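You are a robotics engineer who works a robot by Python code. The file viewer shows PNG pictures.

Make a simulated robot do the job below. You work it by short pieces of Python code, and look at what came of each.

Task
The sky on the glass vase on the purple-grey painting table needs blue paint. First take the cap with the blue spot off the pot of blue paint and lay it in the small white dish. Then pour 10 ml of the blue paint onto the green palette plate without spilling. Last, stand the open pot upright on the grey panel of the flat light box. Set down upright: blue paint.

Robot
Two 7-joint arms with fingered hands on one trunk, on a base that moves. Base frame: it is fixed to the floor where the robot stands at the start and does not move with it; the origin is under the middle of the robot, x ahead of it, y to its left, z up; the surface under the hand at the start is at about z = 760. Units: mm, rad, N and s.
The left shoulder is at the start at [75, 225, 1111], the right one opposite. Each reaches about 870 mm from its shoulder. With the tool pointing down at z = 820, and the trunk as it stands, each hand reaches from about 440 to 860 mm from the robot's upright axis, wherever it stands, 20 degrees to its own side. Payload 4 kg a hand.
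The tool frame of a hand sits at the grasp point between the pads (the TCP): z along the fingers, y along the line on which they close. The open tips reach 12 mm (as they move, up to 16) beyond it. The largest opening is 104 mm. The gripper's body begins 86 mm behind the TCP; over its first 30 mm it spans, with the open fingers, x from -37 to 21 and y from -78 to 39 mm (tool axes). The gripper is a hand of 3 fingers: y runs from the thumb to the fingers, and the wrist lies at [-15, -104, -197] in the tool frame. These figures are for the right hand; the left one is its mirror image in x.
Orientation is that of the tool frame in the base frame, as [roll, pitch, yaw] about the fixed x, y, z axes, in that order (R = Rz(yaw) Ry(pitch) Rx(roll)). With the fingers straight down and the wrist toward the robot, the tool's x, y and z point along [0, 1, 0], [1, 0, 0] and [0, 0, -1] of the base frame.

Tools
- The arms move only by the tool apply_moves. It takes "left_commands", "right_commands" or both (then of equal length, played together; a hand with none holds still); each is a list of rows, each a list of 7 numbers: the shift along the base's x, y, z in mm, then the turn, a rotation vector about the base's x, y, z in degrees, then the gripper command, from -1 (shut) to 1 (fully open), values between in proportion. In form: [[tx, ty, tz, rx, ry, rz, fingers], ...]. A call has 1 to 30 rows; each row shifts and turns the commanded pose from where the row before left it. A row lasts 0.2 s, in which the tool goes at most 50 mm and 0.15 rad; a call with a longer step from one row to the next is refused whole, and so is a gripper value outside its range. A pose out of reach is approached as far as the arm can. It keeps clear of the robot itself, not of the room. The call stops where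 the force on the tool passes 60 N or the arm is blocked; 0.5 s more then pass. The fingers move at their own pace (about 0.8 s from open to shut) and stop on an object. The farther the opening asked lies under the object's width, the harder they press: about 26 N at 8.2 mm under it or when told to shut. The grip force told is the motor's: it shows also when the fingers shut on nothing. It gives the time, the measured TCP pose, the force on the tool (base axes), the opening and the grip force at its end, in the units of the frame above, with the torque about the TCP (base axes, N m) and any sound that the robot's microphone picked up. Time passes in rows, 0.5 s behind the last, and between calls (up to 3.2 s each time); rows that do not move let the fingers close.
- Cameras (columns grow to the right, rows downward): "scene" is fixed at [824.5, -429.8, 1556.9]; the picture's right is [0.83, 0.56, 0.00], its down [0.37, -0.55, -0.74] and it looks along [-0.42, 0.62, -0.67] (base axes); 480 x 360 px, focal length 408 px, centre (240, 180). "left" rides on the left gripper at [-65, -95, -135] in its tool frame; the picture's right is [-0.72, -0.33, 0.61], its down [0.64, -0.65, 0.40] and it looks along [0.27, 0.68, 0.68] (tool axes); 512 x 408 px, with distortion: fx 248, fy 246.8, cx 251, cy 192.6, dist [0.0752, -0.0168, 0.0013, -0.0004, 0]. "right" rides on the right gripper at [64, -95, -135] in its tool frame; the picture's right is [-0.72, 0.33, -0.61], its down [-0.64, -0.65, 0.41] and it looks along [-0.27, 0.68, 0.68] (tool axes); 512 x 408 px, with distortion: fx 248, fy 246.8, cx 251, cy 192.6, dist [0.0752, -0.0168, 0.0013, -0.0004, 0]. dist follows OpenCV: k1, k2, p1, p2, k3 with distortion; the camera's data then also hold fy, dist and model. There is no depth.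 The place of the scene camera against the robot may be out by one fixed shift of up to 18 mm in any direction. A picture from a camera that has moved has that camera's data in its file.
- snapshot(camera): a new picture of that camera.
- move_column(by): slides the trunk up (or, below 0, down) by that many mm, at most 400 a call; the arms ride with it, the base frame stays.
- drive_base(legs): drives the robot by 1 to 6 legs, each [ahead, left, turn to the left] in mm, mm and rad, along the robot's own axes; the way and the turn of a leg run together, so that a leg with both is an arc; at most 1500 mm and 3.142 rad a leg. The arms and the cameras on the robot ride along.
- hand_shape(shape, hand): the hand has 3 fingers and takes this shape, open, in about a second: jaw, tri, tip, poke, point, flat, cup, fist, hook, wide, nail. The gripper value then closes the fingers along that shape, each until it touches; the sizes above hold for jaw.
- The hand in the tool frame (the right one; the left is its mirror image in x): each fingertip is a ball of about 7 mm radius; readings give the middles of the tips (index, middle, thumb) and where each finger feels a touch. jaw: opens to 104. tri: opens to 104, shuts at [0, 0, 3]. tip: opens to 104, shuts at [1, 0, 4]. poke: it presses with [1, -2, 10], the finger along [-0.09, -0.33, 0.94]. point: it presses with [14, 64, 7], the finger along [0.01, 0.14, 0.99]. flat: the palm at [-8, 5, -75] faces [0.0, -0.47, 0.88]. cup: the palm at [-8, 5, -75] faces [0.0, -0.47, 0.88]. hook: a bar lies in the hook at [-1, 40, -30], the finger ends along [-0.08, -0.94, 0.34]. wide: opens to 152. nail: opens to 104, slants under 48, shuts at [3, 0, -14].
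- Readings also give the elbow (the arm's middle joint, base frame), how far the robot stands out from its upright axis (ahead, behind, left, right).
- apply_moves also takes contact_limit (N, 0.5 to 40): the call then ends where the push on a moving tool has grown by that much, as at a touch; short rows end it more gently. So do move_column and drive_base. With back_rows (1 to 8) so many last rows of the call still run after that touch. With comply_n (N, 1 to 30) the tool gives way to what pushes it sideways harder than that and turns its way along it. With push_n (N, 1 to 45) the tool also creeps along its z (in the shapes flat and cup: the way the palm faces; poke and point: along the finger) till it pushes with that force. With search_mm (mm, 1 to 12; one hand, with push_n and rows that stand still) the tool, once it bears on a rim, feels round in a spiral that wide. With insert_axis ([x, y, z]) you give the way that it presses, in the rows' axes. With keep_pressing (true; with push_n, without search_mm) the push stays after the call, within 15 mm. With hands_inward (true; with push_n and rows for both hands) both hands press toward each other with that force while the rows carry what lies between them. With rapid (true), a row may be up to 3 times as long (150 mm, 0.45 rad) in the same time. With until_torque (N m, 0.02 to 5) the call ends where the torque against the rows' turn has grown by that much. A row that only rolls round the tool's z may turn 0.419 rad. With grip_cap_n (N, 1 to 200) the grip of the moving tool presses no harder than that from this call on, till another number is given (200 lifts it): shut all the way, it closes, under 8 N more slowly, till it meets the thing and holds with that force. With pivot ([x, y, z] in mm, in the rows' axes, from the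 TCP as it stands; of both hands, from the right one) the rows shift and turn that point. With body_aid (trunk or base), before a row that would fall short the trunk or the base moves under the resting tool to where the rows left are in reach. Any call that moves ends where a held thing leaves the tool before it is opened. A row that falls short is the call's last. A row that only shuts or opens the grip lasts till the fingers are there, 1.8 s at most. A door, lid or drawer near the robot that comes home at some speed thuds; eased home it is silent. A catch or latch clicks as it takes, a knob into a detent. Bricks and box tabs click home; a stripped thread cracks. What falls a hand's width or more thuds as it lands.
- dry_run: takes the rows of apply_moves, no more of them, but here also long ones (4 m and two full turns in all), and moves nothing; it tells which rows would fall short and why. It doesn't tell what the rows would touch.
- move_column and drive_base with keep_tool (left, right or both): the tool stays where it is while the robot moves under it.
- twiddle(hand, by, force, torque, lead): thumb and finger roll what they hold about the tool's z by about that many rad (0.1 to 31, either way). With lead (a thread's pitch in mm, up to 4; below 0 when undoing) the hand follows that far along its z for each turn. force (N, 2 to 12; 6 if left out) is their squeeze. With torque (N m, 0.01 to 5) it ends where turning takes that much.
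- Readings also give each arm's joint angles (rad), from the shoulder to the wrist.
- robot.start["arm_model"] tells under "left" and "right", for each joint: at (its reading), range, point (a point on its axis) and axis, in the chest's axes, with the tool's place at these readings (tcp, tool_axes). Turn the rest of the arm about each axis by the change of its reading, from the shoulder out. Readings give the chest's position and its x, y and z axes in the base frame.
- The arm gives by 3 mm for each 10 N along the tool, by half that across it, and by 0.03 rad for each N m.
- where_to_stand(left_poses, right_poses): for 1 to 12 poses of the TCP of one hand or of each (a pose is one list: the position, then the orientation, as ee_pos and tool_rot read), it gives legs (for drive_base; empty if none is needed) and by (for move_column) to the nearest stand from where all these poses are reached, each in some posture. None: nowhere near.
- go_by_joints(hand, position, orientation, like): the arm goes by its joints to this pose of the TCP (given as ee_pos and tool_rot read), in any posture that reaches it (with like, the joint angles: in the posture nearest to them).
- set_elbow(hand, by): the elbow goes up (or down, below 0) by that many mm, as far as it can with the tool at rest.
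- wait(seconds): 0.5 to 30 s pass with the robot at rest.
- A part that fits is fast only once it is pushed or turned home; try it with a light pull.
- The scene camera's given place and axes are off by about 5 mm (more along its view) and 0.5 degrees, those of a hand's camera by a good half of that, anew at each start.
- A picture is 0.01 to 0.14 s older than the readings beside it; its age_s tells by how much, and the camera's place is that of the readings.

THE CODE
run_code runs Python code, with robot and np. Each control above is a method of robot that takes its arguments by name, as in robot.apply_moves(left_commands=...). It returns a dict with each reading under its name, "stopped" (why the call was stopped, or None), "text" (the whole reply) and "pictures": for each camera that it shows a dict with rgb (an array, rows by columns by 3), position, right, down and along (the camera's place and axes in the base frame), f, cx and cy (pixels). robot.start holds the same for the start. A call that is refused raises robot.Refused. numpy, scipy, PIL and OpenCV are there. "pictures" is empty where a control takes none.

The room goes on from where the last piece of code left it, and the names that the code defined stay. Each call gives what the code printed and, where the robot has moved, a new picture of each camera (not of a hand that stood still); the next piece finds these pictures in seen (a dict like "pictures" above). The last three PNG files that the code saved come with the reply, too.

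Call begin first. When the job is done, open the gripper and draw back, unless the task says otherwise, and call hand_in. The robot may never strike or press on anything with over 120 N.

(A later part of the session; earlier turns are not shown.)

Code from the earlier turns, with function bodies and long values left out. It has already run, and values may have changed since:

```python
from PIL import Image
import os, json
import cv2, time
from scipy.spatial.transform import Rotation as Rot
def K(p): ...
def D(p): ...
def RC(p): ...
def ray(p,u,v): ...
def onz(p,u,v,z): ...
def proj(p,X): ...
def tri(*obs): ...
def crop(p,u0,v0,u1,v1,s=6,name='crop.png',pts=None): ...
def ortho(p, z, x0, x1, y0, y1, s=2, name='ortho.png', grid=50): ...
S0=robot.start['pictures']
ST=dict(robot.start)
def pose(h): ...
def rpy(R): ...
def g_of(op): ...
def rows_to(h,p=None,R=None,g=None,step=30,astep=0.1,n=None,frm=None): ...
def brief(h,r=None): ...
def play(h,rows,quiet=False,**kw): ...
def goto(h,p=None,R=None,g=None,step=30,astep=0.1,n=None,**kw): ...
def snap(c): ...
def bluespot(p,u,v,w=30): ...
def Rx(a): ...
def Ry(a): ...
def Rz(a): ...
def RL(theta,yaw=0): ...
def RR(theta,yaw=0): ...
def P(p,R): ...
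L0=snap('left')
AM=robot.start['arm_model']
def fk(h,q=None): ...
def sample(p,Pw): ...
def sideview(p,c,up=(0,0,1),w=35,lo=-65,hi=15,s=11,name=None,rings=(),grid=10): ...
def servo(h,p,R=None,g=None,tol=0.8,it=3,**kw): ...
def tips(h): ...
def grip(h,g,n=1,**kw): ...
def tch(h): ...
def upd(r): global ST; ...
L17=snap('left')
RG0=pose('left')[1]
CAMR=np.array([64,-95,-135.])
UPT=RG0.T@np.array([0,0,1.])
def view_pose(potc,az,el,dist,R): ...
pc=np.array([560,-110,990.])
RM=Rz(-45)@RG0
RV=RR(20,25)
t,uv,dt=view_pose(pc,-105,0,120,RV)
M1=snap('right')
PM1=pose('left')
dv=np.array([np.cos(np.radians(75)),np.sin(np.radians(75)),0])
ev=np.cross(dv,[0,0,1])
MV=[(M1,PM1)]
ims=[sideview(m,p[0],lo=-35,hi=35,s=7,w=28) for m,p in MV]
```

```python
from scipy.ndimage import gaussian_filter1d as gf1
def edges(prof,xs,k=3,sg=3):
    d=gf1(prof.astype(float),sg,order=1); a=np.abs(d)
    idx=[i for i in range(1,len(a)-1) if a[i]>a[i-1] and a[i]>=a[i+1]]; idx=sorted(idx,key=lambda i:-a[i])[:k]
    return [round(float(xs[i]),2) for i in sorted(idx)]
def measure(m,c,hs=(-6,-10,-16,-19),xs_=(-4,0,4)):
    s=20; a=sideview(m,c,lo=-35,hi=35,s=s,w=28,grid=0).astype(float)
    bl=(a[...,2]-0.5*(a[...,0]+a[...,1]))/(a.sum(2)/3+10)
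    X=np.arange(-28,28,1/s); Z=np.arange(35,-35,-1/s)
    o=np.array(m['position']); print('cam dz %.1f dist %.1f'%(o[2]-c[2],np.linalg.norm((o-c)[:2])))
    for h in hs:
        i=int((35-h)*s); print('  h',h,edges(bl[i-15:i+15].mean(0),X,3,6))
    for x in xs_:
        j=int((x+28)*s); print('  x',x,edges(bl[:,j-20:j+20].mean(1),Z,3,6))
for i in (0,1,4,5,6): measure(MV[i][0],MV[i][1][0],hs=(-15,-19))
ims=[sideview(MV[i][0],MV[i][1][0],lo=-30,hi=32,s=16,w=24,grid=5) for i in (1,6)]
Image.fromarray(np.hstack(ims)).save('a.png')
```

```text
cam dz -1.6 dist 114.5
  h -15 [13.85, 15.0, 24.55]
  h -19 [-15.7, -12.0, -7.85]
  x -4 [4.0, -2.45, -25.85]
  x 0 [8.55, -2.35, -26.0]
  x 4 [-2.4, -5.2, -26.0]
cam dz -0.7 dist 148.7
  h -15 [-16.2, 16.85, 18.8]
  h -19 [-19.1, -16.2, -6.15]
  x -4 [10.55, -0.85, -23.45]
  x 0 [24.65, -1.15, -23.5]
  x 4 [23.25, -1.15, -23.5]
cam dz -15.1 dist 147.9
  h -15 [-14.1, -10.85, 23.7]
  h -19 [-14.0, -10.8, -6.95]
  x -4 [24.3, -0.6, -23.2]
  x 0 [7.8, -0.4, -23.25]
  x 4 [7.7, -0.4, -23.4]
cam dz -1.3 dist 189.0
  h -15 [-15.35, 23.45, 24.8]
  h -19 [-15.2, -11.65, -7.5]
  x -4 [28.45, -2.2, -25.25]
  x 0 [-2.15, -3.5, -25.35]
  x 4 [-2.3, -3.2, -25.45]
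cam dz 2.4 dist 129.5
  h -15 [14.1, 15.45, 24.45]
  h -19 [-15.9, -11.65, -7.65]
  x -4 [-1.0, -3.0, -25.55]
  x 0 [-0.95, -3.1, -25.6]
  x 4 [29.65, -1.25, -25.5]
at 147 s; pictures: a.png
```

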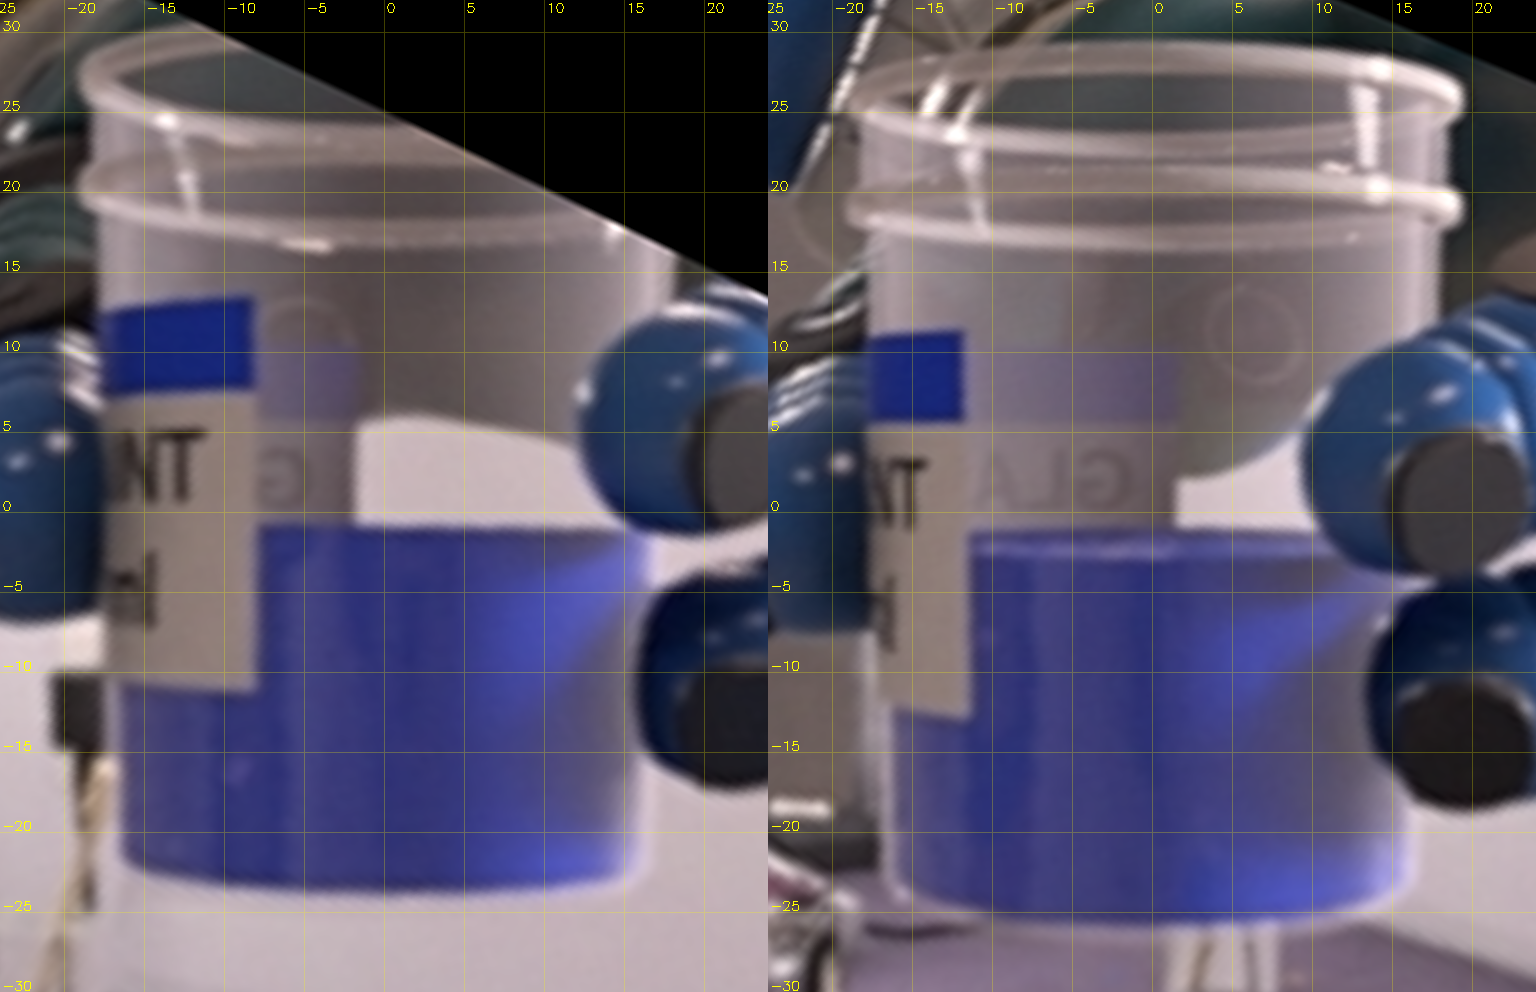

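```python
r0_,r1_,H_=15.8,17.3,48.9
def vol_h(h): rr=r0_+(r1_-r0_)*h/H_; return np.pi*h*(r0_**2+r0_*rr+rr**2)/3/1000
def vol_tilt(th,head=0):
    z=(np.arange(1000)+.5)*H_/1000; rr=r0_+(r1_-r0_)*z/H_; T=np.radians(th)
    x0=r1_-((H_-z)*np.cos(T)+head)/np.sin(T); u=np.clip(x0/rr,-1,1)
    return (rr**2*(np.arccos(u)-u*np.sqrt(1-u*u))).sum()*H_/1000/1000
V0=vol_h(20.3); print(V0,[(h,round(V0-vol_h(h),2)) for h in (12,10,9,8.5,8,7.5)])
for th in range(56,82,2): print(th,round(V0-vol_tilt(th),2),round(V0-vol_tilt(th,1.5),2))
print('patch tip',tri((S0['right'],0.5,198),(S0['left'],468,172),(L0,379,236)))
print('patch spur',tri((S0['right'],41,188),(S0['left'],457,152),(L0,374,213)))
print('vase',tri((S0['left'],421,178),(L0,318,254),(S0['scene'],284.5,182)),tri((S0['left'],333,142),(L0,263,206),(S0['scene'],333,192)))
a=ortho(L0,772,460,780,0,320,3,None,20); b=ortho(S0['right'],772,460,780,0,320,3,None,20)
Image.fromarray(np.hstack([a,b])[::1]).resize((1600,800)).save('a.png')
```

```text
16.55632022628949 [(12, 6.92), (10, 8.56), (9, 9.37), (8.5, 9.78), (8, 10.18), (7.5, 10.59)]
56 -2.99 -5.29
58 -1.37 -3.74
60 0.27 -2.1
62 1.89 -0.45
64 3.48 1.18
66 5.02 2.78
68 6.51 4.33
70 7.93 5.82
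72 9.28 7.26
74 10.55 8.63
76 11.75 9.93
78 12.86 11.15
80 13.87 12.29
patch tip (array([528.5, 199.3, 771.5]), [4.7, 5.0, 9.2])
patch spur (array([563.7, 183.3, 765. ]), [5.4, 4.6, 8.7])
vase (array([501.3, 260.1, 883.1]), [4.9, 8.7, 9.7]) (array([611.8, 291.9, 882.5]), [5.9, 8.8, 6.4])
at 147 s; pictures: a.png
```

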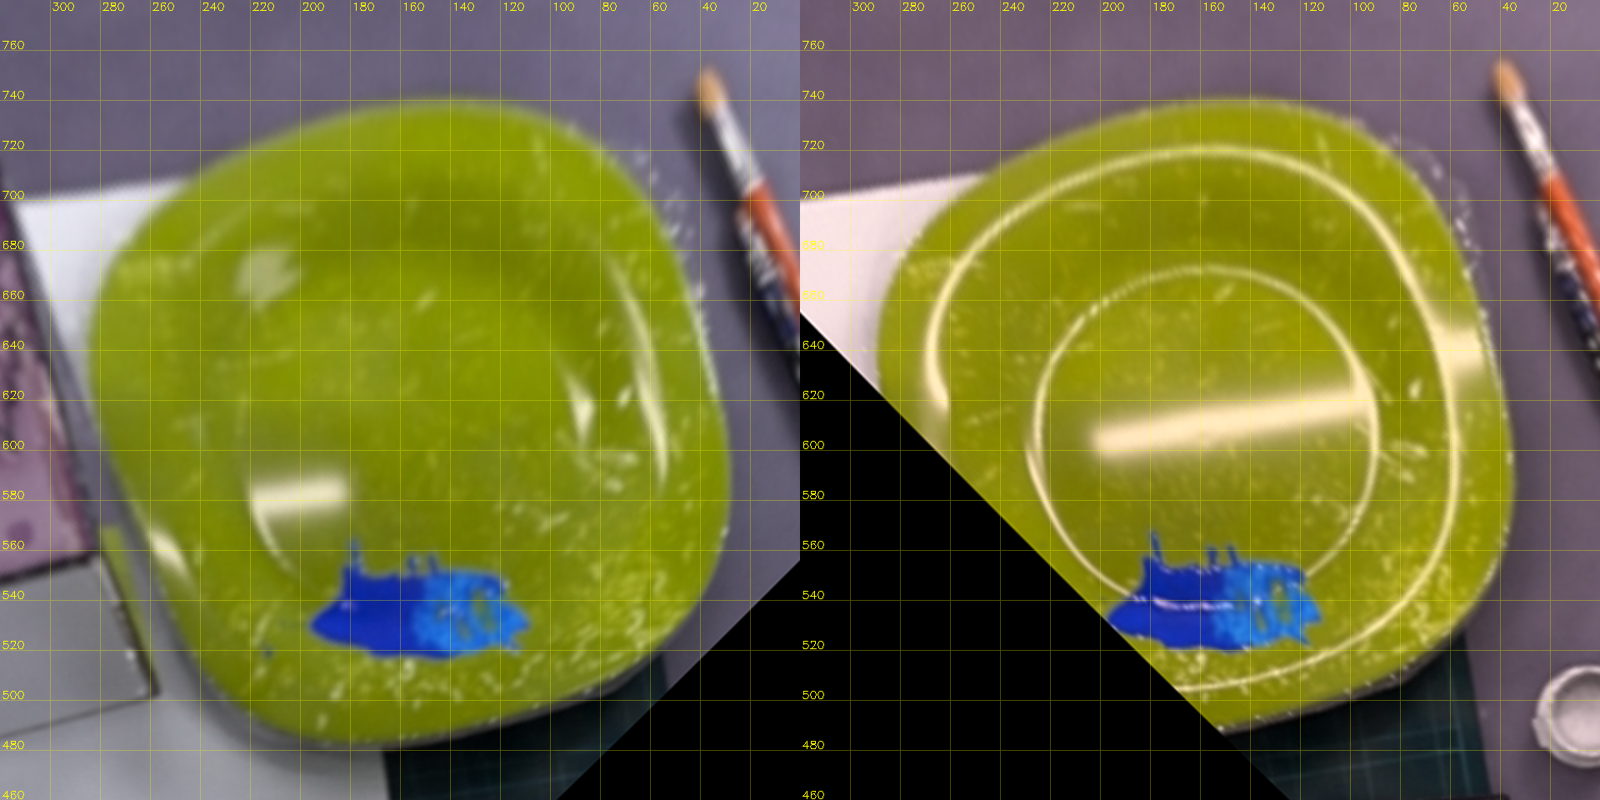

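```python
YAW=30
def RP(th,yaw=None):
    yaw=YAW if yaw is None else yaw
    return Rz(yaw)@Rx(th)@RG0
print((RP(70)@UPT).round(2))
PT=np.array([590,174,0.])
goto('right',[575,-150,860],RV,step=20)
wp=[(PT+[0,-10,965],RP(0)),(PT+[0,0,900],RP(35)),(PT+[0,0,815],RP(55)),(PT+[0,0,812],RP(78))]
rows=[];f=pose('left')
for w in wp: rows+=rows_to('left',w[0],w[1],step=50,astep=.15,frm=f); f=w
print(len(rows),robot.dry_run(left_commands=rows)['text'])
```

```text
[ 0.5 -0.8  0.3]
right t 147.8 pos [573.7, -152.4, 858.1] rot [-3.141, -1.218, 2.002] F [-0.2, -0.7, -0.7] T [0.02, 0.01, 0.02] open 43.6 gf 0.0 stop None
20 every row is in reach
left fingertips at the last pose, as now bent (base frame): [[610.0, 180.0, 808.0], [604.0, 193.0, 811.0], [571.0, 163.0, 810.0]]
at 148 s; pictures: scene, right
```

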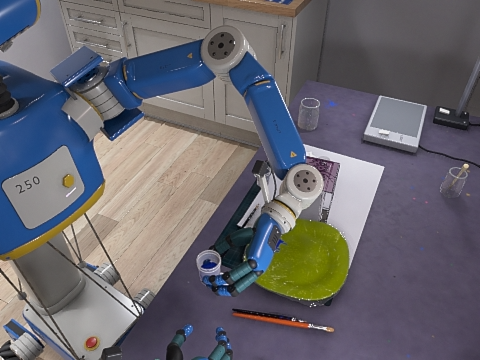

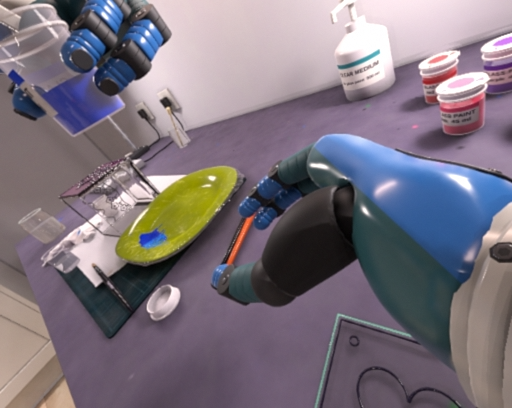

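```python
def tilt(): return float(np.degrees(np.arccos(np.clip((pose('left')[1]@UPT)[2],-1,1))))
goto('left',wp[0][0],wp[0][1],step=12,astep=0.06); print(fk('left'),tilt())
goto('left',wp[1][0],wp[1][1],step=8,astep=0.05); print(fk('left'),tilt())
goto('right',[590,-50,870],RV,step=20)
L19=snap('left')
```

```text
left t 153.6 pos [592.2, 164.7, 967.5] rot [3.121, 1.183, 2.06] F [1.1, 0.0, 0.4] T [-0.02, 0.02, 0.01] open 28.2 gf 21.6 stop None
[[  71.1   38.  1050. ]
 [  91.2  100.3 1074.9]
 [  99.2  191.  1105.1]
 [ 146.1  403.5 1166.1]
 [ 241.4  379.9 1124.1]
 [ 407.9  277.6 1028.4]
 [ 456.7  258.2 1012.1]
 [ 591.2  164.   968.8]] 0.19038345636811208
left t 155.3 pos [594.6, 167.6, 939.0] rot [3.122, 0.993, 2.055] F [1.1, 0.1, -0.8] T [0.01, -0.03, -0.01] open 28.2 gf 22.2 stop None
[[  71.2   37.9 1050.1]
 [  88.1   98.1 1081.5]
 [ 103.1  185.  1119.5]
 [ 165.7  387.8 1196.9]
 [ 258.2  365.9 1148.4]
 [ 416.8  269.  1035.2]
 [ 463.8  252.8 1011.8]
 [ 593.3  167.9  942.1]] 10.772751780145166
right t 157.7 pos [589.0, -51.6, 870.5] rot [3.133, -1.228, 2.017] F [-0.2, -0.2, 0.2] T [0.0, -0.03, 0.02] open 43.6 gf 0.0 stop None
at 158 s; pictures: scene, right, left
```

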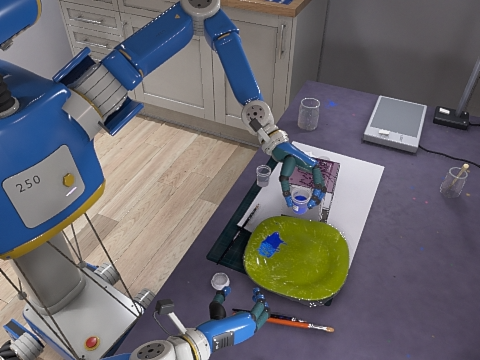

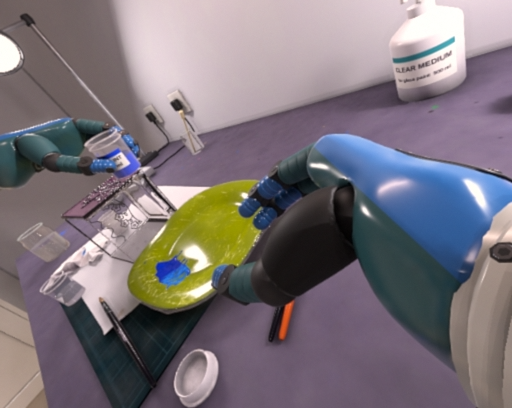

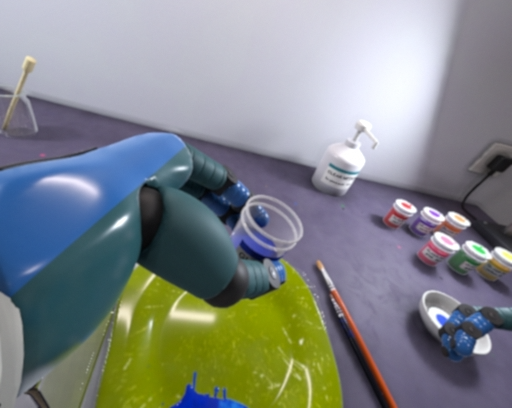

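```python
print(ST['left_joint angles'],ST['left_elbow'],AM['left']['range'])
r=upd(robot.wait(seconds=1)); brief('left'); print(tilt())
print(robot.dry_run(left_commands=rows_to('left',wp[1][0],wp[1][1],step=8,astep=0.05))['text'])
print(open('printed.txt').read()[-300:])
print(os.listdir('pics')[-5:])
```

```text
[2.19, 1.681, -2.552, 2.093, 2.871, 0.222, 0.175] [164.3, 390.6, 1195.1] [[-1.15192, 2.96706], [-0.40143, 2.56563], [-2.56563, 2.56563], [0.03491, 2.51327], [-2.86234, 2.86234], [-2.00713, 2.00713], [-3.00197, 3.00197]]
left t 158.7 pos [594.2, 167.6, 938.9] rot [3.122, 0.993, 2.055] F [0.3, -0.2, 0.4] T [-0.01, 0.0, 0.0] open 28.1 gf 21.9 stop None
10.772751780145166
left hand would fall short: row 5 (row 5: joint 3, 5 at its end (1 is at the shoulder); short by 3.0 mm and 0.035 rad; another posture of the arm reaches the last pose; with body_aid the robot looks for a place from which the rows are in reach)
left fingertips at the last pose, as now bent (base frame): [[609.0, 177.0, 900.0], [604.0, 191.0, 892.0], [570.0, 162.0, 897.0]]

['001_scene.json', '168_right.png', '000_right.json', '120_left.json', '069_right.png']
at 159 s; pictures: scene
```

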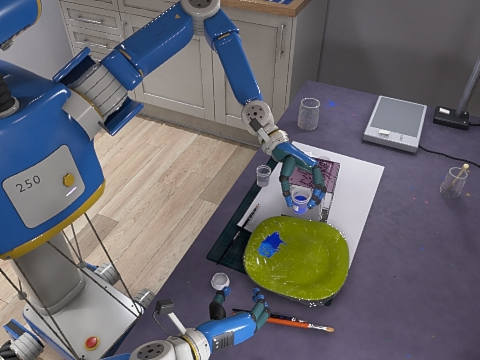

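```python
def fkT(h,q):
    m=AM[h]; T=np.eye(4); pts=[];ax=[]
    for i in range(7):
        p=np.array(m['point'][i]); a=np.array(m['axis'][i]); a=a/np.linalg.norm(a)
        pts.append((T@np.r_[p,1])[:3]); ax.append(T[:3,:3]@a)
        Ri=Rot.from_rotvec(a*(q[i]-m['at'][i])).as_matrix(); Ti=np.eye(4); Ti[:3,:3]=Ri; Ti[:3,3]=p-Ri@p; T=T@Ti
    C=np.array(ST['chest axes']).T; c=np.array(ST['chest position'])
    tcp=C@(T@np.r_[m['tcp'],1])[:3]+c; R=C@T[:3,:3]@np.array(m['tool_axes']).T
    pts=np.array(pts)@C.T+c; ax=np.array(ax)@C.T
    J=np.vstack([np.cross(ax,tcp-pts).T/300,ax.T])
    return tcp,R,J,pts
def ik(h,q,p,R,it=20):
    q=np.array(q,float)
    for _ in range(it):
        t_,R_,J,pts=fkT(h,q); e=np.r_[(p-t_)/300,Rot.from_matrix(R@R_.T).as_rotvec()]
        if np.linalg.norm(e)<1e-5: break
        q+=J.T@np.linalg.solve(J@J.T+1e-6*np.eye(6),e)
    return q
def swivel(h,q,p,R,sgn,n=60,ds=0.08,every=4):
    q=ik(h,q,p,R); prev=None
    for i in range(n):
        t_,R_,J,pts=fkT(h,q); nv=np.linalg.svd(J)[2][-1]
        if prev is None:
            if np.sign(fkT(h,q+1e-3*nv)[3][3][2]-pts[3][2])!=sgn: nv=-nv
        elif nv@prev<0: nv=-nv
        prev=nv
        if i%every==0: print(np.round(q,2).tolist(),pts[3])
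        q=ik(h,q+ds*nv,p,R)
    return q
q=ST['left_joint angles']
swivel('left',q,*pose('left'),-1,n=80);
```

```text
[2.17, 1.67, -2.53, 2.08, 2.86, 0.22, 0.19] [ 168.4  387.9 1196.2]
[2.05, 1.71, -2.39, 2.09, 3.03, 0.21, -0.01] [ 164.1  393.5 1185.1]
[1.92, 1.73, -2.24, 2.1, 3.19, 0.21, -0.19] [ 160.6  398.  1175. ]
[1.76, 1.75, -2.06, 2.1, 3.34, 0.22, -0.35] [ 157.5  401.8 1165.7]
[1.59, 1.77, -1.86, 2.11, 3.46, 0.22, -0.49] [ 154.9  405.1 1156.9]
[1.41, 1.77, -1.66, 2.11, 3.58, 0.23, -0.61] [ 152.6  408.  1148.5]
[1.22, 1.77, -1.45, 2.11, 3.68, 0.25, -0.71] [ 150.4  410.6 1139.9]
[1.03, 1.76, -1.23, 2.11, 3.77, 0.27, -0.82] [ 148.2  413.1 1130.7]
[0.84, 1.75, -1.02, 2.1, 3.86, 0.29, -0.92] [ 146.   415.7 1120. ]
[0.65, 1.72, -0.81, 2.09, 3.95, 0.32, -1.03] [ 143.5  418.5 1106.5]
[0.48, 1.67, -0.6, 2.08, 4.04, 0.37, -1.16] [ 140.7  421.4 1087.7]
[0.33, 1.59, -0.39, 2.08, 4.12, 0.44, -1.3] [ 137.8  423.6 1059.6]
[0.23, 1.46, -0.21, 2.07, 4.18, 0.56, -1.46] [ 136.1  422.1 1017.8]
[0.18, 1.28, -0.07, 2.07, 4.19, 0.71, -1.61] [138.2 411.5 965.3]
[0.18, 1.08, 0.05, 2.07, 4.17, 0.88, -1.75] [146.1 388.7 910.9]
[0.21, 0.88, 0.16, 2.07, 4.13, 1.05, -1.88] [159.7 354.2 862. ]
[0.25, 0.68, 0.26, 2.07, 4.06, 1.22, -2.01] [178.5 310.1 822.8]
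[0.31, 0.49, 0.36, 2.07, 3.98, 1.38, -2.14] [201.1 259.4 796.1]
[0.39, 0.3, 0.48, 2.08, 3.88, 1.52, -2.29] [226.  205.8 783.3]
[0.48, 0.14, 0.6, 2.08, 3.76, 1.64, -2.44] [251.4 153.  783.9]
at 159 s; pictures: none, as the robot has not moved
```

```python
q0=np.array(ST['left_joint angles'])
t_,R_,J,pts=fkT('left',q0); print(J[3:].T.round(2).tolist())
def tl(R): u=R@UPT; return round(float(np.degrees(np.arccos(np.clip(u[2],-1,1)))),1), u.round(2).tolist()
for j6 in (0.22,0.1,0,-0.1,-0.2,-0.3):
    q=q0.copy(); q[5]=j6; t_,R_,J,pts=fkT('left',q); print(j6,t_,tl(R_))
q=q0.copy(); q[5]=-0.2; t_,R_,J,pts=fkT('left',q)
swivel('left',q,t_,R_,-1,n=70);
```

```text
[[-0.0, -0.96, -0.3], [-0.58, -0.24, 0.78], [-0.16, -0.91, -0.4], [-0.34, 0.42, -0.84], [-0.73, 0.45, 0.52], [0.17, -0.62, 0.77], [-0.86, 0.29, 0.43]]
0.22 [591.9 166.9 940.9] (10.7, [0.08, -0.17, 0.98])
0.1 [574.4 149.5 930.7] (12.2, [0.14, -0.16, 0.98])
0 [558.  136.1 923.5] (14.1, [0.19, -0.15, 0.97])
-0.1 [540.4 124.  917.6] (16.4, [0.24, -0.15, 0.96])
-0.2 [521.5 113.1 913. ] (19.0, [0.28, -0.16, 0.95])
-0.3 [501.5 103.7 909.8] (21.7, [0.33, -0.16, 0.93])
[2.19, 1.68, -2.55, 2.09, 2.87, -0.2, 0.18] [ 165.8  388.3 1196.9]
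[2.08, 1.71, -2.42, 2.1, 2.67, -0.21, 0.36] [ 161.8  393.5 1186.5]
[1.94, 1.74, -2.26, 2.11, 2.51, -0.23, 0.51] [ 158.1  398.3 1175.8]
[1.77, 1.76, -2.06, 2.11, 2.38, -0.26, 0.63] [ 154.8  402.4 1165.6]
[1.57, 1.78, -1.84, 2.12, 2.29, -0.28, 0.72] [ 152.1  405.9 1156.2]
[1.37, 1.78, -1.61, 2.12, 2.22, -0.31, 0.79] [ 149.7  408.8 1147.4]
[1.16, 1.78, -1.38, 2.12, 2.16, -0.33, 0.84] [ 147.5  411.5 1138.4]
[0.96, 1.77, -1.15, 2.11, 2.11, -0.36, 0.89] [ 145.3  414.1 1128.5]
[0.75, 1.75, -0.92, 2.11, 2.05, -0.39, 0.95] [ 142.9  416.9 1116.5]
[0.56, 1.71, -0.69, 2.1, 1.98, -0.44, 1.0] [ 140.2  419.9 1100.3]
[0.38, 1.64, -0.47, 2.09, 1.88, -0.52, 1.06] [ 137.2  423.  1076. ]
[0.25, 1.52, -0.27, 2.08, 1.77, -0.64, 1.12] [ 134.6  423.9 1038.5]
[0.19, 1.36, -0.11, 2.08, 1.64, -0.81, 1.15] [135.1 417.7 988.2]
[0.17, 1.17, 0.01, 2.07, 1.53, -1.0, 1.15] [140.7 400.2 933.6]
[0.19, 0.97, 0.12, 2.08, 1.42, -1.19, 1.13] [152.  370.9 882.4]
[0.23, 0.77, 0.22, 2.08, 1.31, -1.39, 1.09] [168.5 331.6 839.3]
[0.28, 0.58, 0.32, 2.08, 1.2, -1.58, 1.03] [189.2 284.8 807.3]
[0.35, 0.4, 0.42, 2.09, 1.08, -1.76, 0.95] [212.6 233.8 788.1]
at 159 s; pictures: none, as the robot has not moved
```

```python
rows=[];f=fkT('left',q0)[:2]
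for j6 in np.linspace(q0[5],-0.26,13)[1:]:
    q=q0.copy(); q[5]=j6; w=fkT('left',q)[:2]; rows+=rows_to('left',w[0],w[1],n=1,frm=f); f=w
print(robot.dry_run(left_commands=rows)['text'])
r=play('left',rows); print(ST['left_joint angles'],ST['left_elbow'],tilt()); print(r['text'][-400:])
```

```text
every row is in reach
left fingertips at the last pose, as now bent (base frame): [[530.0, 104.0, 906.0], [528.0, 114.0, 892.0], [489.0, 103.0, 913.0]]
left t 161.6 pos [511.0, 107.8, 909.2] rot [-2.644, 0.918, 2.109] F [-0.8, 0.2, 0.6] T [0.0, -0.04, 0.03] open 27.3 gf 22.2 stop None
[1.993, 1.737, -2.307, 2.105, 2.595, -0.29, 0.426] [158.7, 398.6, 1180.1] 20.59208999275023
81, 0.675, -0.853, 1.499, -1.086, 0.614, -2.808]
right_elbow: [332.9, -486.5, 915.3]
left joints allow a turn about the tool's z of: [0.0, -2.793]
trunk travel left (down, up): [-465.0, 475.0]
robot x, y, heading: [-1.6, -116.1, -0.001]
stands out: [665.0, 306.0, 593.0, 446.0]
chest position: [3.6, -114.8, 1048.7]
chest axes: [[1.0, -0.0021, -0.0026], [0.0021, 1.0, -0.0012], [0.0026, 0.0012, 1.0]]
at 162 s; pictures: scene, left
```

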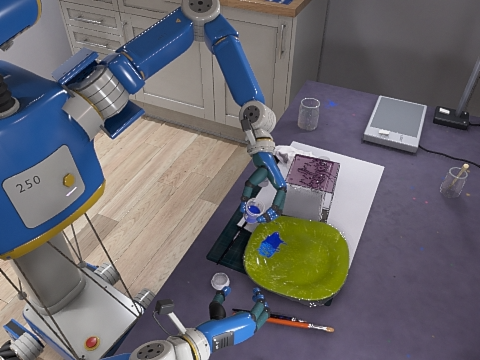

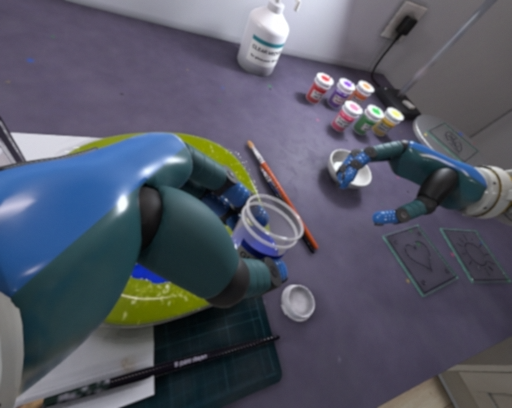

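```python
r=upd(robot.set_elbow(hand='left',by=-100)); print(ST['left_joint angles'],ST['left_elbow'],tilt(),r['stopped'])
r=upd(robot.set_elbow(hand='left',by=-120)); print(ST['left_joint angles'],ST['left_elbow'],tilt(),r['stopped'])
brief('left')
def predict(h,wps,n=10):
    q=np.array(ST[h+'_joint angles']); f=pose(h)
    for w in wps:
        rv=Rot.from_matrix(w[1]@f[1].T).as_rotvec()
        for k in range(1,n+1):
            q=ik(h,q,f[0]+(w[0]-f[0])*k/n,Rot.from_rotvec(rv*k/n).as_matrix()@f[1])
        pts=fkT(h,q)[3]; print(np.round(q,2).tolist(),'elbow',pts[3],'wrist',pts[5]); f=w
YAW=20
PT=np.array([594,176,0.])
wp=[(PT+[0,-15,920],RP(25)),(PT+[0,0,880],RP(42)),(PT+[0,0,815],RP(55)),(PT+[0,0,812],RP(78))]
predict('left',wp)
rows=[];f=pose('left')
for w in wp: rows+=rows_to('left',w[0],w[1],step=20,astep=.07,frm=f); f=w
print(len(rows),robot.dry_run(left_commands=rows)['text'])
```

```text
[0.379, 1.635, -0.471, 2.089, 1.957, -0.557, 0.986] [136.1, 422.2, 1076.7] 20.59208999275023 None
[0.175, 1.272, -0.054, 2.077, 1.646, -0.923, 1.115] [134.2, 411.5, 964.1] 20.59208999275023 None
left t 165.7 pos [510.0, 108.0, 909.2] rot [-2.644, 0.918, 2.109] F [-0.1, 0.6, -1.1] T [-0.02, 0.01, 0.02] open 27.3 gf 22.6 stop None
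[0.36, 1.29, -0.2, 1.98, 1.21, -0.88, 1.23] elbow [169.  407.3 982.8] wrist [ 446.8  262.2 1054.6]
[0.51, 1.3, -0.37, 1.97, 1.06, -1.08, 1.2] elbow [193.9 401.4 993.8] wrist [ 462.4  234.3 1051.2]
[0.58, 1.2, -0.55, 1.95, 0.84, -1.22, 1.2] elbow [218.9 385.5 973.7] wrist [ 476.4  195.7 1004.3]
[0.83, 1.08, -0.78, 1.9, 0.68, -1.59, 1.12] elbow [278.8 350.  980.1] wrist [ 503.3  121.8 1009.2]
21 every row is in reach
left fingertips at the last pose, as now bent (base frame): [[615.0, 178.0, 807.0], [611.0, 193.0, 811.0], [574.0, 169.0, 809.0]]
at 166 s; pictures: scene
```

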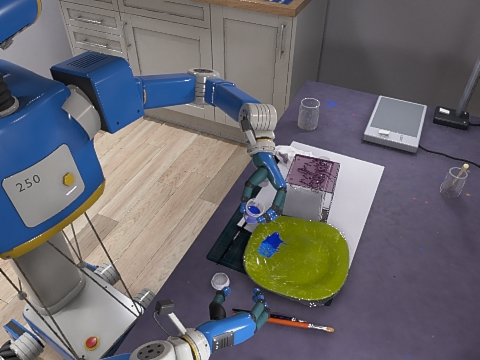

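```python
def tgo(p,th,step=8,astep=0.05,**kw):
    r=goto('left',p,RP(th),step=step,astep=astep,quiet=True,**kw)
    print('t',ST['t'],ST['left_ee_pos'],'tilt %.1f'%tilt(),ST['left_joint angles'],ST['left_elbow'],r['stopped'],[l for l in r['text'].split('\n') if 'heard' in l or 'short' in l]); return r
tgo(wp[0][0],25); tgo(wp[1][0],42); tgo(PT+[0,0,830],50,step=6)
goto('right',[620,10,860],RV,step=15)
r=upd(robot.wait(seconds=1))
L20=snap('left'); B20=snap('right')
crop(L20,190,140,360,310,5,'a.png');
crop(B20,60,120,300,330,4,'b.png');
```

```text
t 168.7 [596.8, 161.2, 920.4] tilt 24.9 [0.36, 1.297, -0.188, 1.988, 1.213, -0.888, 1.232] [167.1, 408.7, 984.5] None []
t 170.4 [592.2, 178.7, 879.6] tilt 42.2 [0.494, 1.309, -0.353, 1.995, 1.063, -1.089, 1.208] [189.5, 404.2, 993.9] None []
t 172.6 [592.4, 172.7, 830.5] tilt 49.8 [0.534, 1.232, -0.476, 1.979, 0.904, -1.161, 1.213] [207.6, 393.1, 973.1] None []
right t 174.0 pos [622.5, 10.0, 859.8] rot [3.136, -1.219, 2.017] F [0.2, -0.3, -0.4] T [0.04, 0.03, 0.02] open 43.6 gf 0.0 stop None
at 175 s; pictures: scene, right, left, a.png, b.png
```

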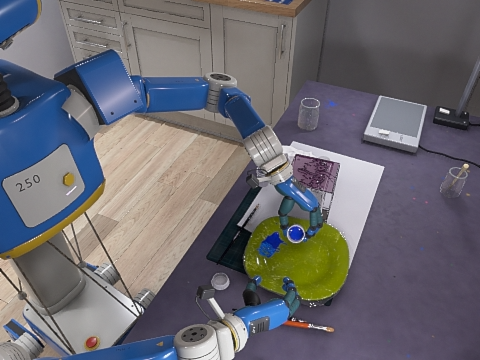

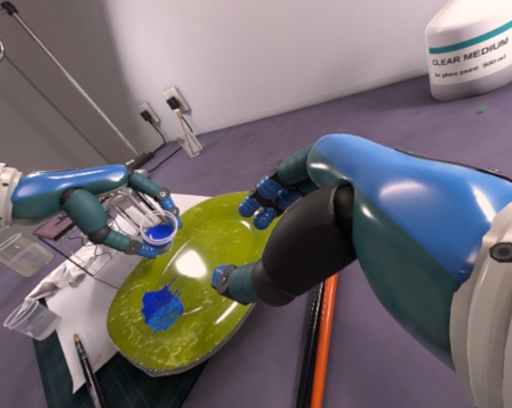

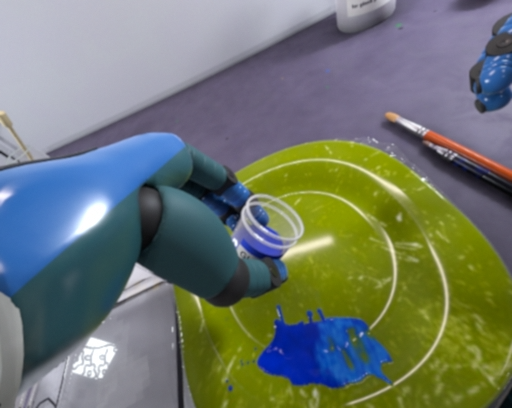

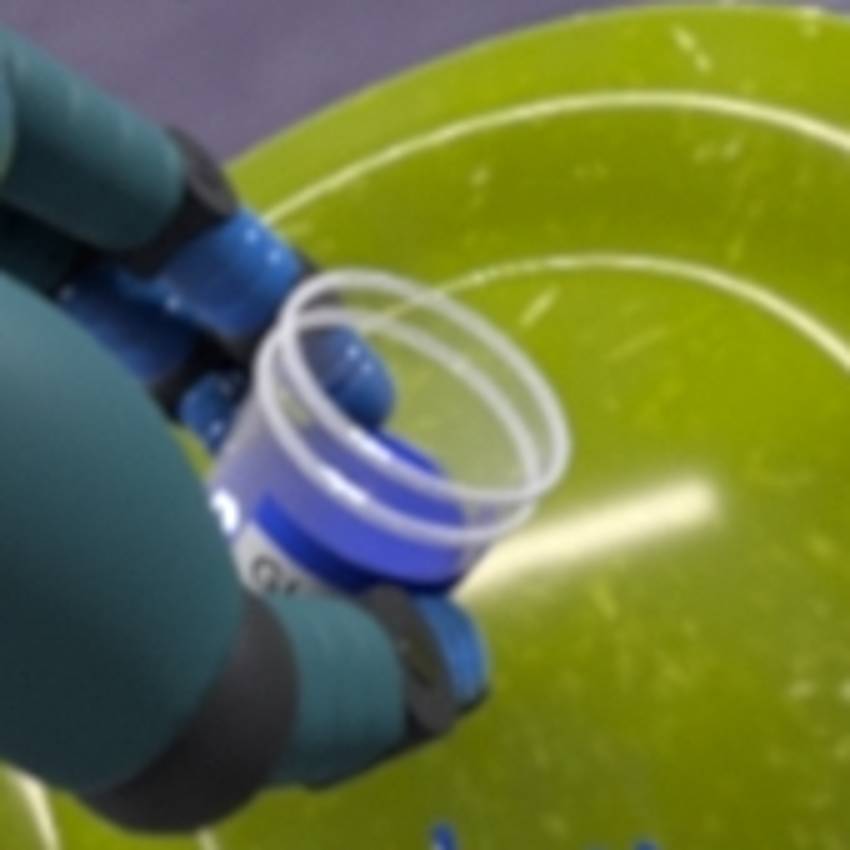

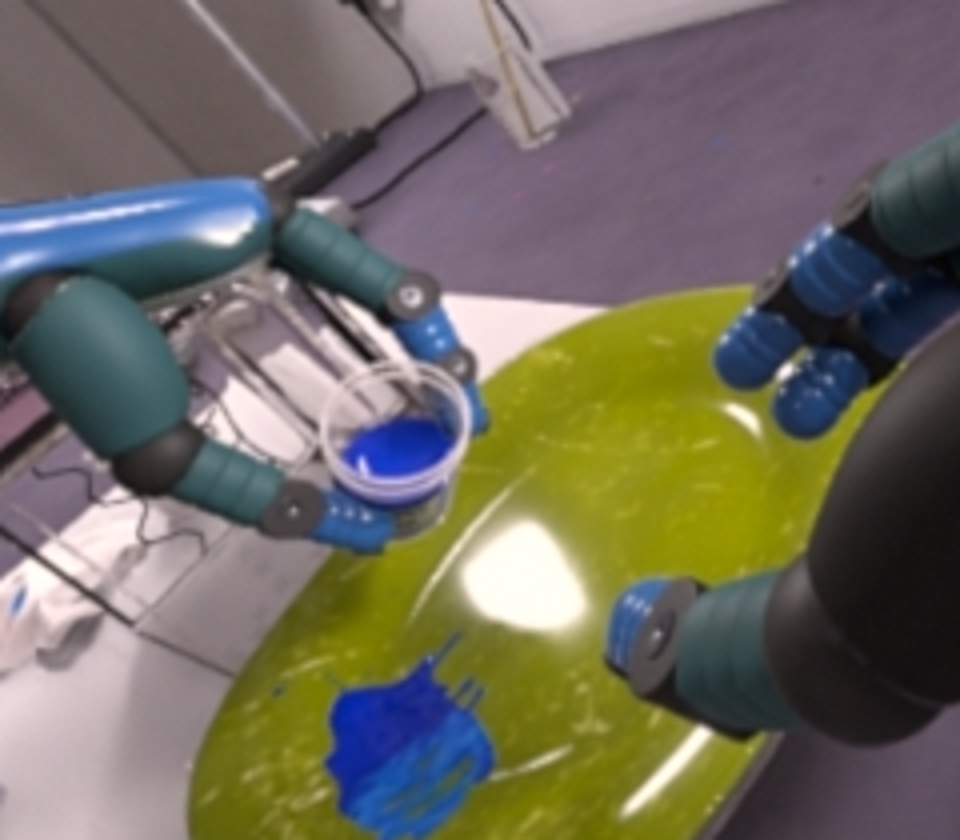

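```python
print('floor',tri((L20,278,306),(B20,174.3,278.8)))
PP=PT+[0,0,815]
log=[]
def stage(th,w=2):
    tgo(PP,th,step=4,astep=0.018)
    r=upd(robot.wait(seconds=w)); l=snap('left'); b=snap('right'); log.append((tilt(),ST['t'],l,b)); print('  tilt',round(tilt(),2),[x for x in r['text'].split('\n') if 'heard' in x])
def sheet(items,name='a.png'):
    top=[np.array(Image.fromarray(l['rgb']).crop((220,170,350,300)).resize((390,390),Image.BICUBIC)) for _,_,l,b in items]
    bot=[np.array(Image.fromarray(b['rgb']).crop((120,195,230,305)).resize((390,390),Image.BICUBIC)) for _,_,l,b in items]
    Image.fromarray(np.vstack([np.hstack(top),np.hstack(bot)])).save(name)
for th in (56,60,63,66): stage(th)
sheet(log[-4:])
```

```text
floor (array([567. , 178.8, 770.3]), [2.5, 2.5])
t 176.8 [596.1, 177.9, 812.5] tilt 56.3 [0.59, 1.197, -0.55, 1.958, 0.834, -1.246, 1.192] [224.1, 384.8, 970.1] None []
  tilt 56.27 []
t 180.0 [593.5, 175.0, 815.5] tilt 59.7 [0.628, 1.183, -0.579, 1.967, 0.808, -1.314, 1.192] [230.0, 380.4, 974.4] None []
  tilt 59.71 []
t 183.1 [593.4, 176.5, 816.0] tilt 63.0 [0.668, 1.168, -0.613, 1.962, 0.782, -1.377, 1.185] [237.8, 373.3, 975.8] None []
  tilt 63.03 []
t 186.2 [594.3, 174.2, 815.2] tilt 66.1 [0.705, 1.148, -0.642, 1.95, 0.768, -1.426, 1.166] [251.1, 369.0, 975.5] None []
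  tilt 66.07 []
at 188 s; pictures: scene, left, a.png
```

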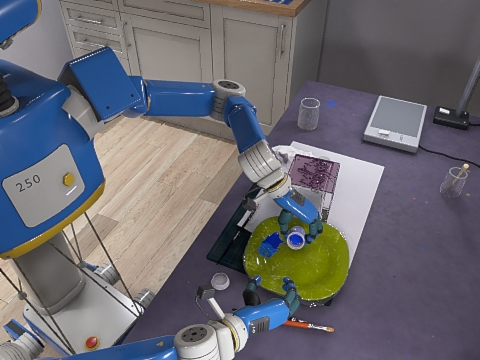

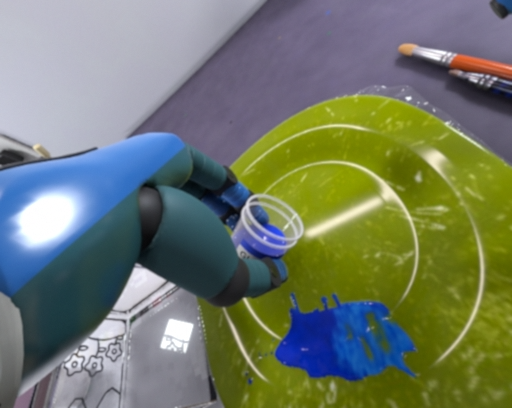

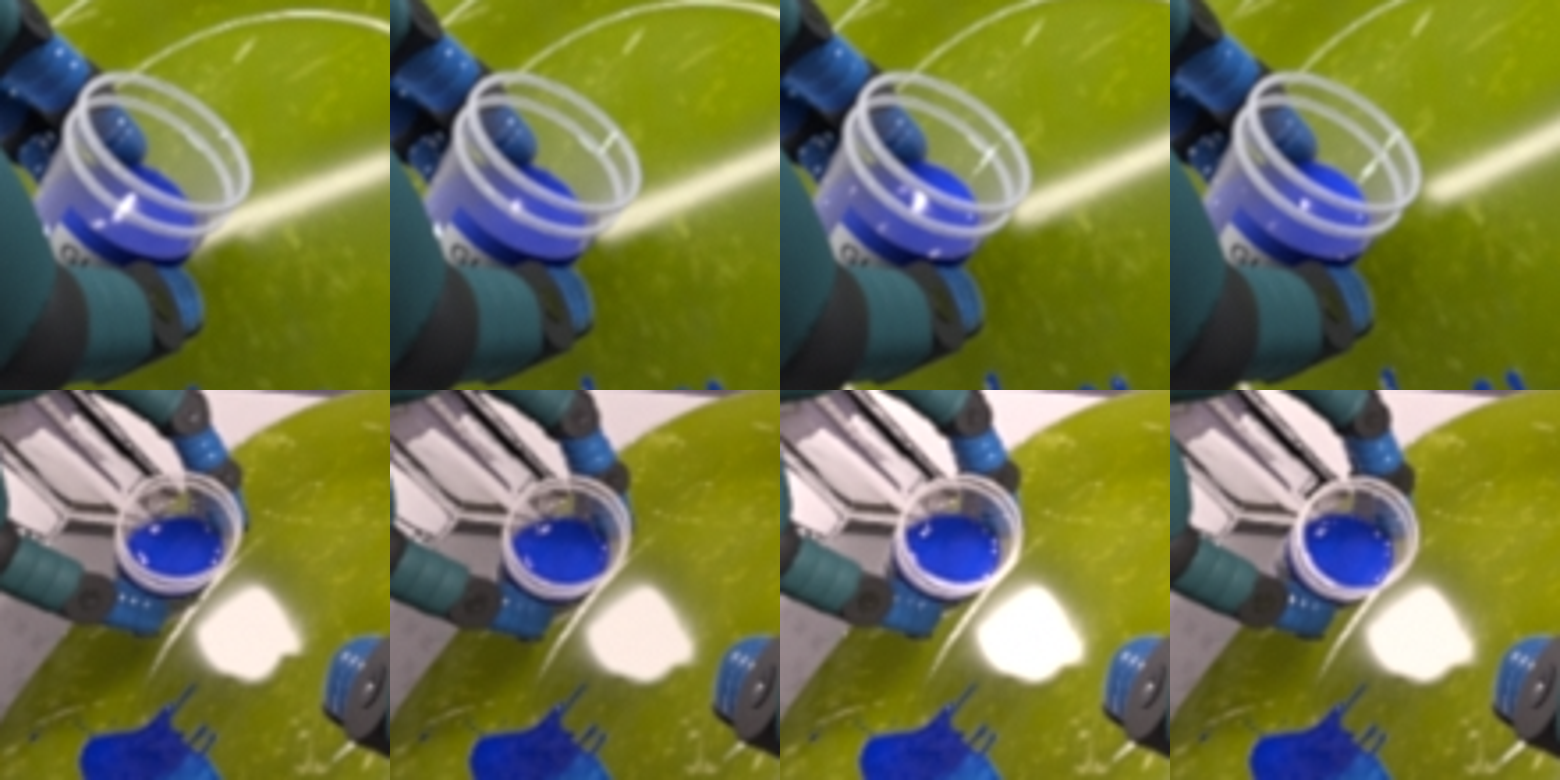

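```python
def hold(w):
    r=upd(robot.wait(seconds=w)); l=snap('left'); b=snap('right'); log.append((tilt(),ST['t'],l,b)); print('t',ST['t'],'tilt',round(tilt(),2),[x for x in r['text'].split('\n') if 'heard' in x])
for w in (2,4,6): hold(w)
sheet(log[-4:])
```

```text
t 190.2 tilt 66.07 []
t 194.2 tilt 66.07 []
t 200.2 tilt 66.07 []
at 200 s; pictures: scene, a.png
```

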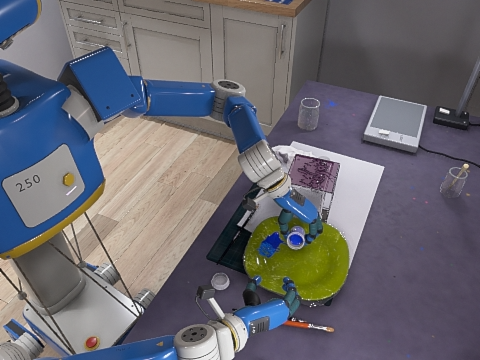

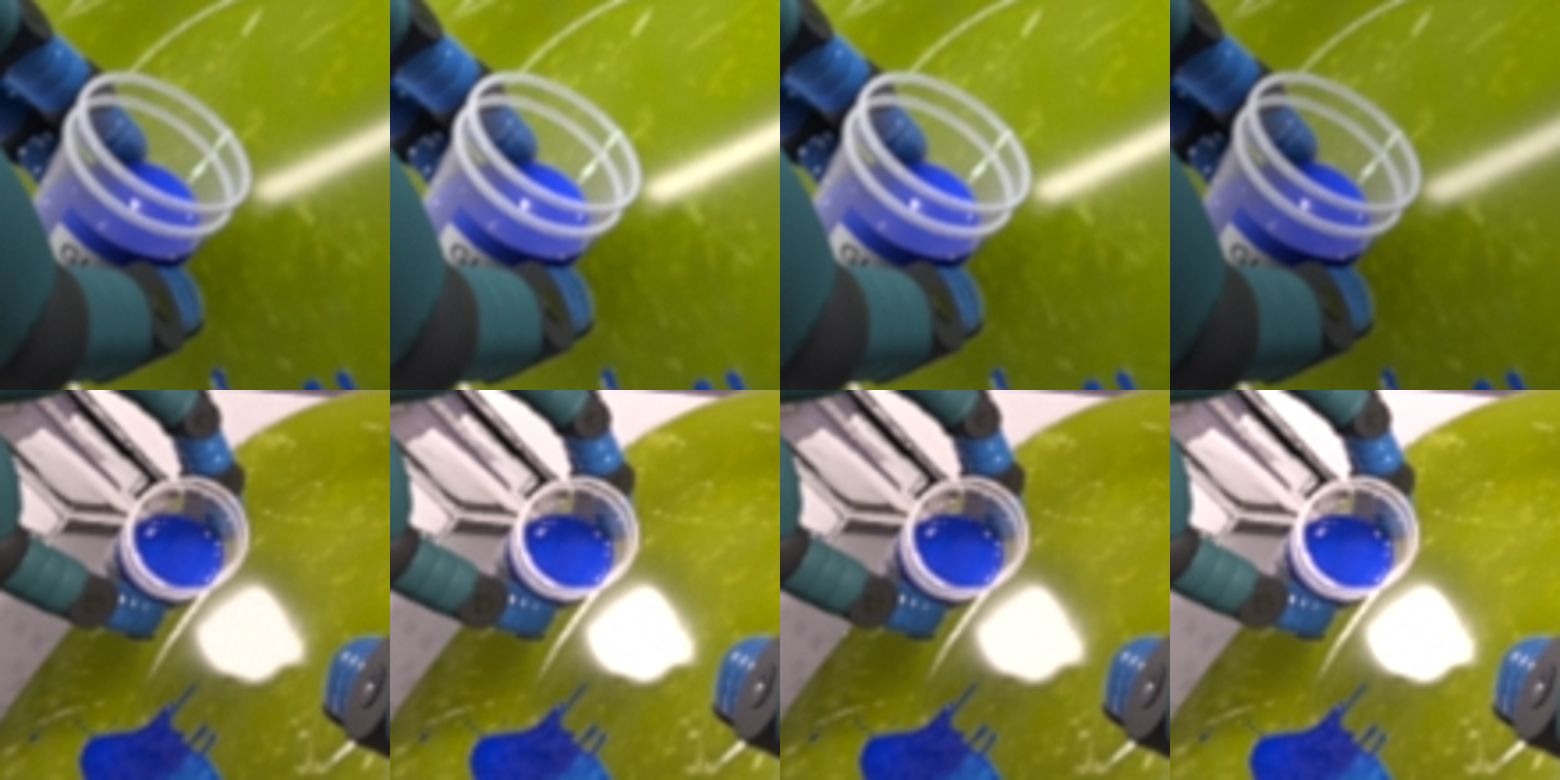

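```python
from scipy.optimize import least_squares
# left camera in the tool frame (fixed); work in a pot frame at the grasp pose (L17 geometry)
def like17(p): q=dict(L17); q['rgb']=p['rgb']; return q
pts=[(283,292),(330,251),(380,245),(470,275),(560,340),(630,425),(662,490),(640,535),(590,556),(520,550),(440,515),(370,470),(310,405),(285,350)]
uv=np.array([(210+(x+.5)/7-.5,160+(y+.5)/7-.5) for x,y in pts])
def res(x):
    c=x[:3]; n=Rot.from_rotvec([x[3],x[4],0]).apply([0,0,1]); out=[]
    for u,v in uv:
        o,d=ray(L17,u,v); X=o+d*((c-o)@n)/(d@n); out.append(np.linalg.norm(X-c)-18.2)
    return out+[x[3]*3,x[4]*3]
f=least_squares(res,[516,-120,811,0,0]); print(f.x[:3],np.degrees(f.x[3:]),np.round(f.fun,2)); RIMC=f.x[:3]
def unwrap(p,s=9):
    A,Z=np.meshgrid(np.radians(np.arange(30,-150,-180/400)),np.arange(4,-45,-1/s)); rr=r1_+Z*(r1_-r0_)/H_
    a=sample(like17(p),np.stack([RIMC[0]+rr*np.cos(A),RIMC[1]+rr*np.sin(A),RIMC[2]+Z],-1)); b=a.copy()
    for z in range(0,-45,-5): cv2.line(b,(0,int((4-z)*s)),(400,int((4-z)*s)),(255,255,0),1); cv2.putText(a,str(z),(2,int((4-z)*s)-2),0,.4,(255,0,0),1); cv2.putText(b,str(z),(2,int((4-z)*s)-2),0,.4,(255,0,0),1)
    cv2.line(b,(int(120*400/180),0),(int(120*400/180),a.shape[0]),(255,0,0),1)
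    return cv2.addWeighted(a,.65,b,.35,0)
ims=[unwrap(p) for p in (L17,L19,L20,log[0][2],log[1][2],log[2][2],log[3][2],log[-1][2])]
Image.fromarray(np.vstack([np.hstack(ims[:4]),np.hstack(ims[4:])])).save('a.png')
```

```text
[ 507.9 -111.6  817.2] [ 1.6 -0.2] [-0.3 -0.3  0.4  0.3 -0.4 -0.5  0.8 -0.  -0.2 -0.1 -0.2  0.3  0.3 -0.1  0.1 -0. ]
at 200 s; pictures: a.png
```

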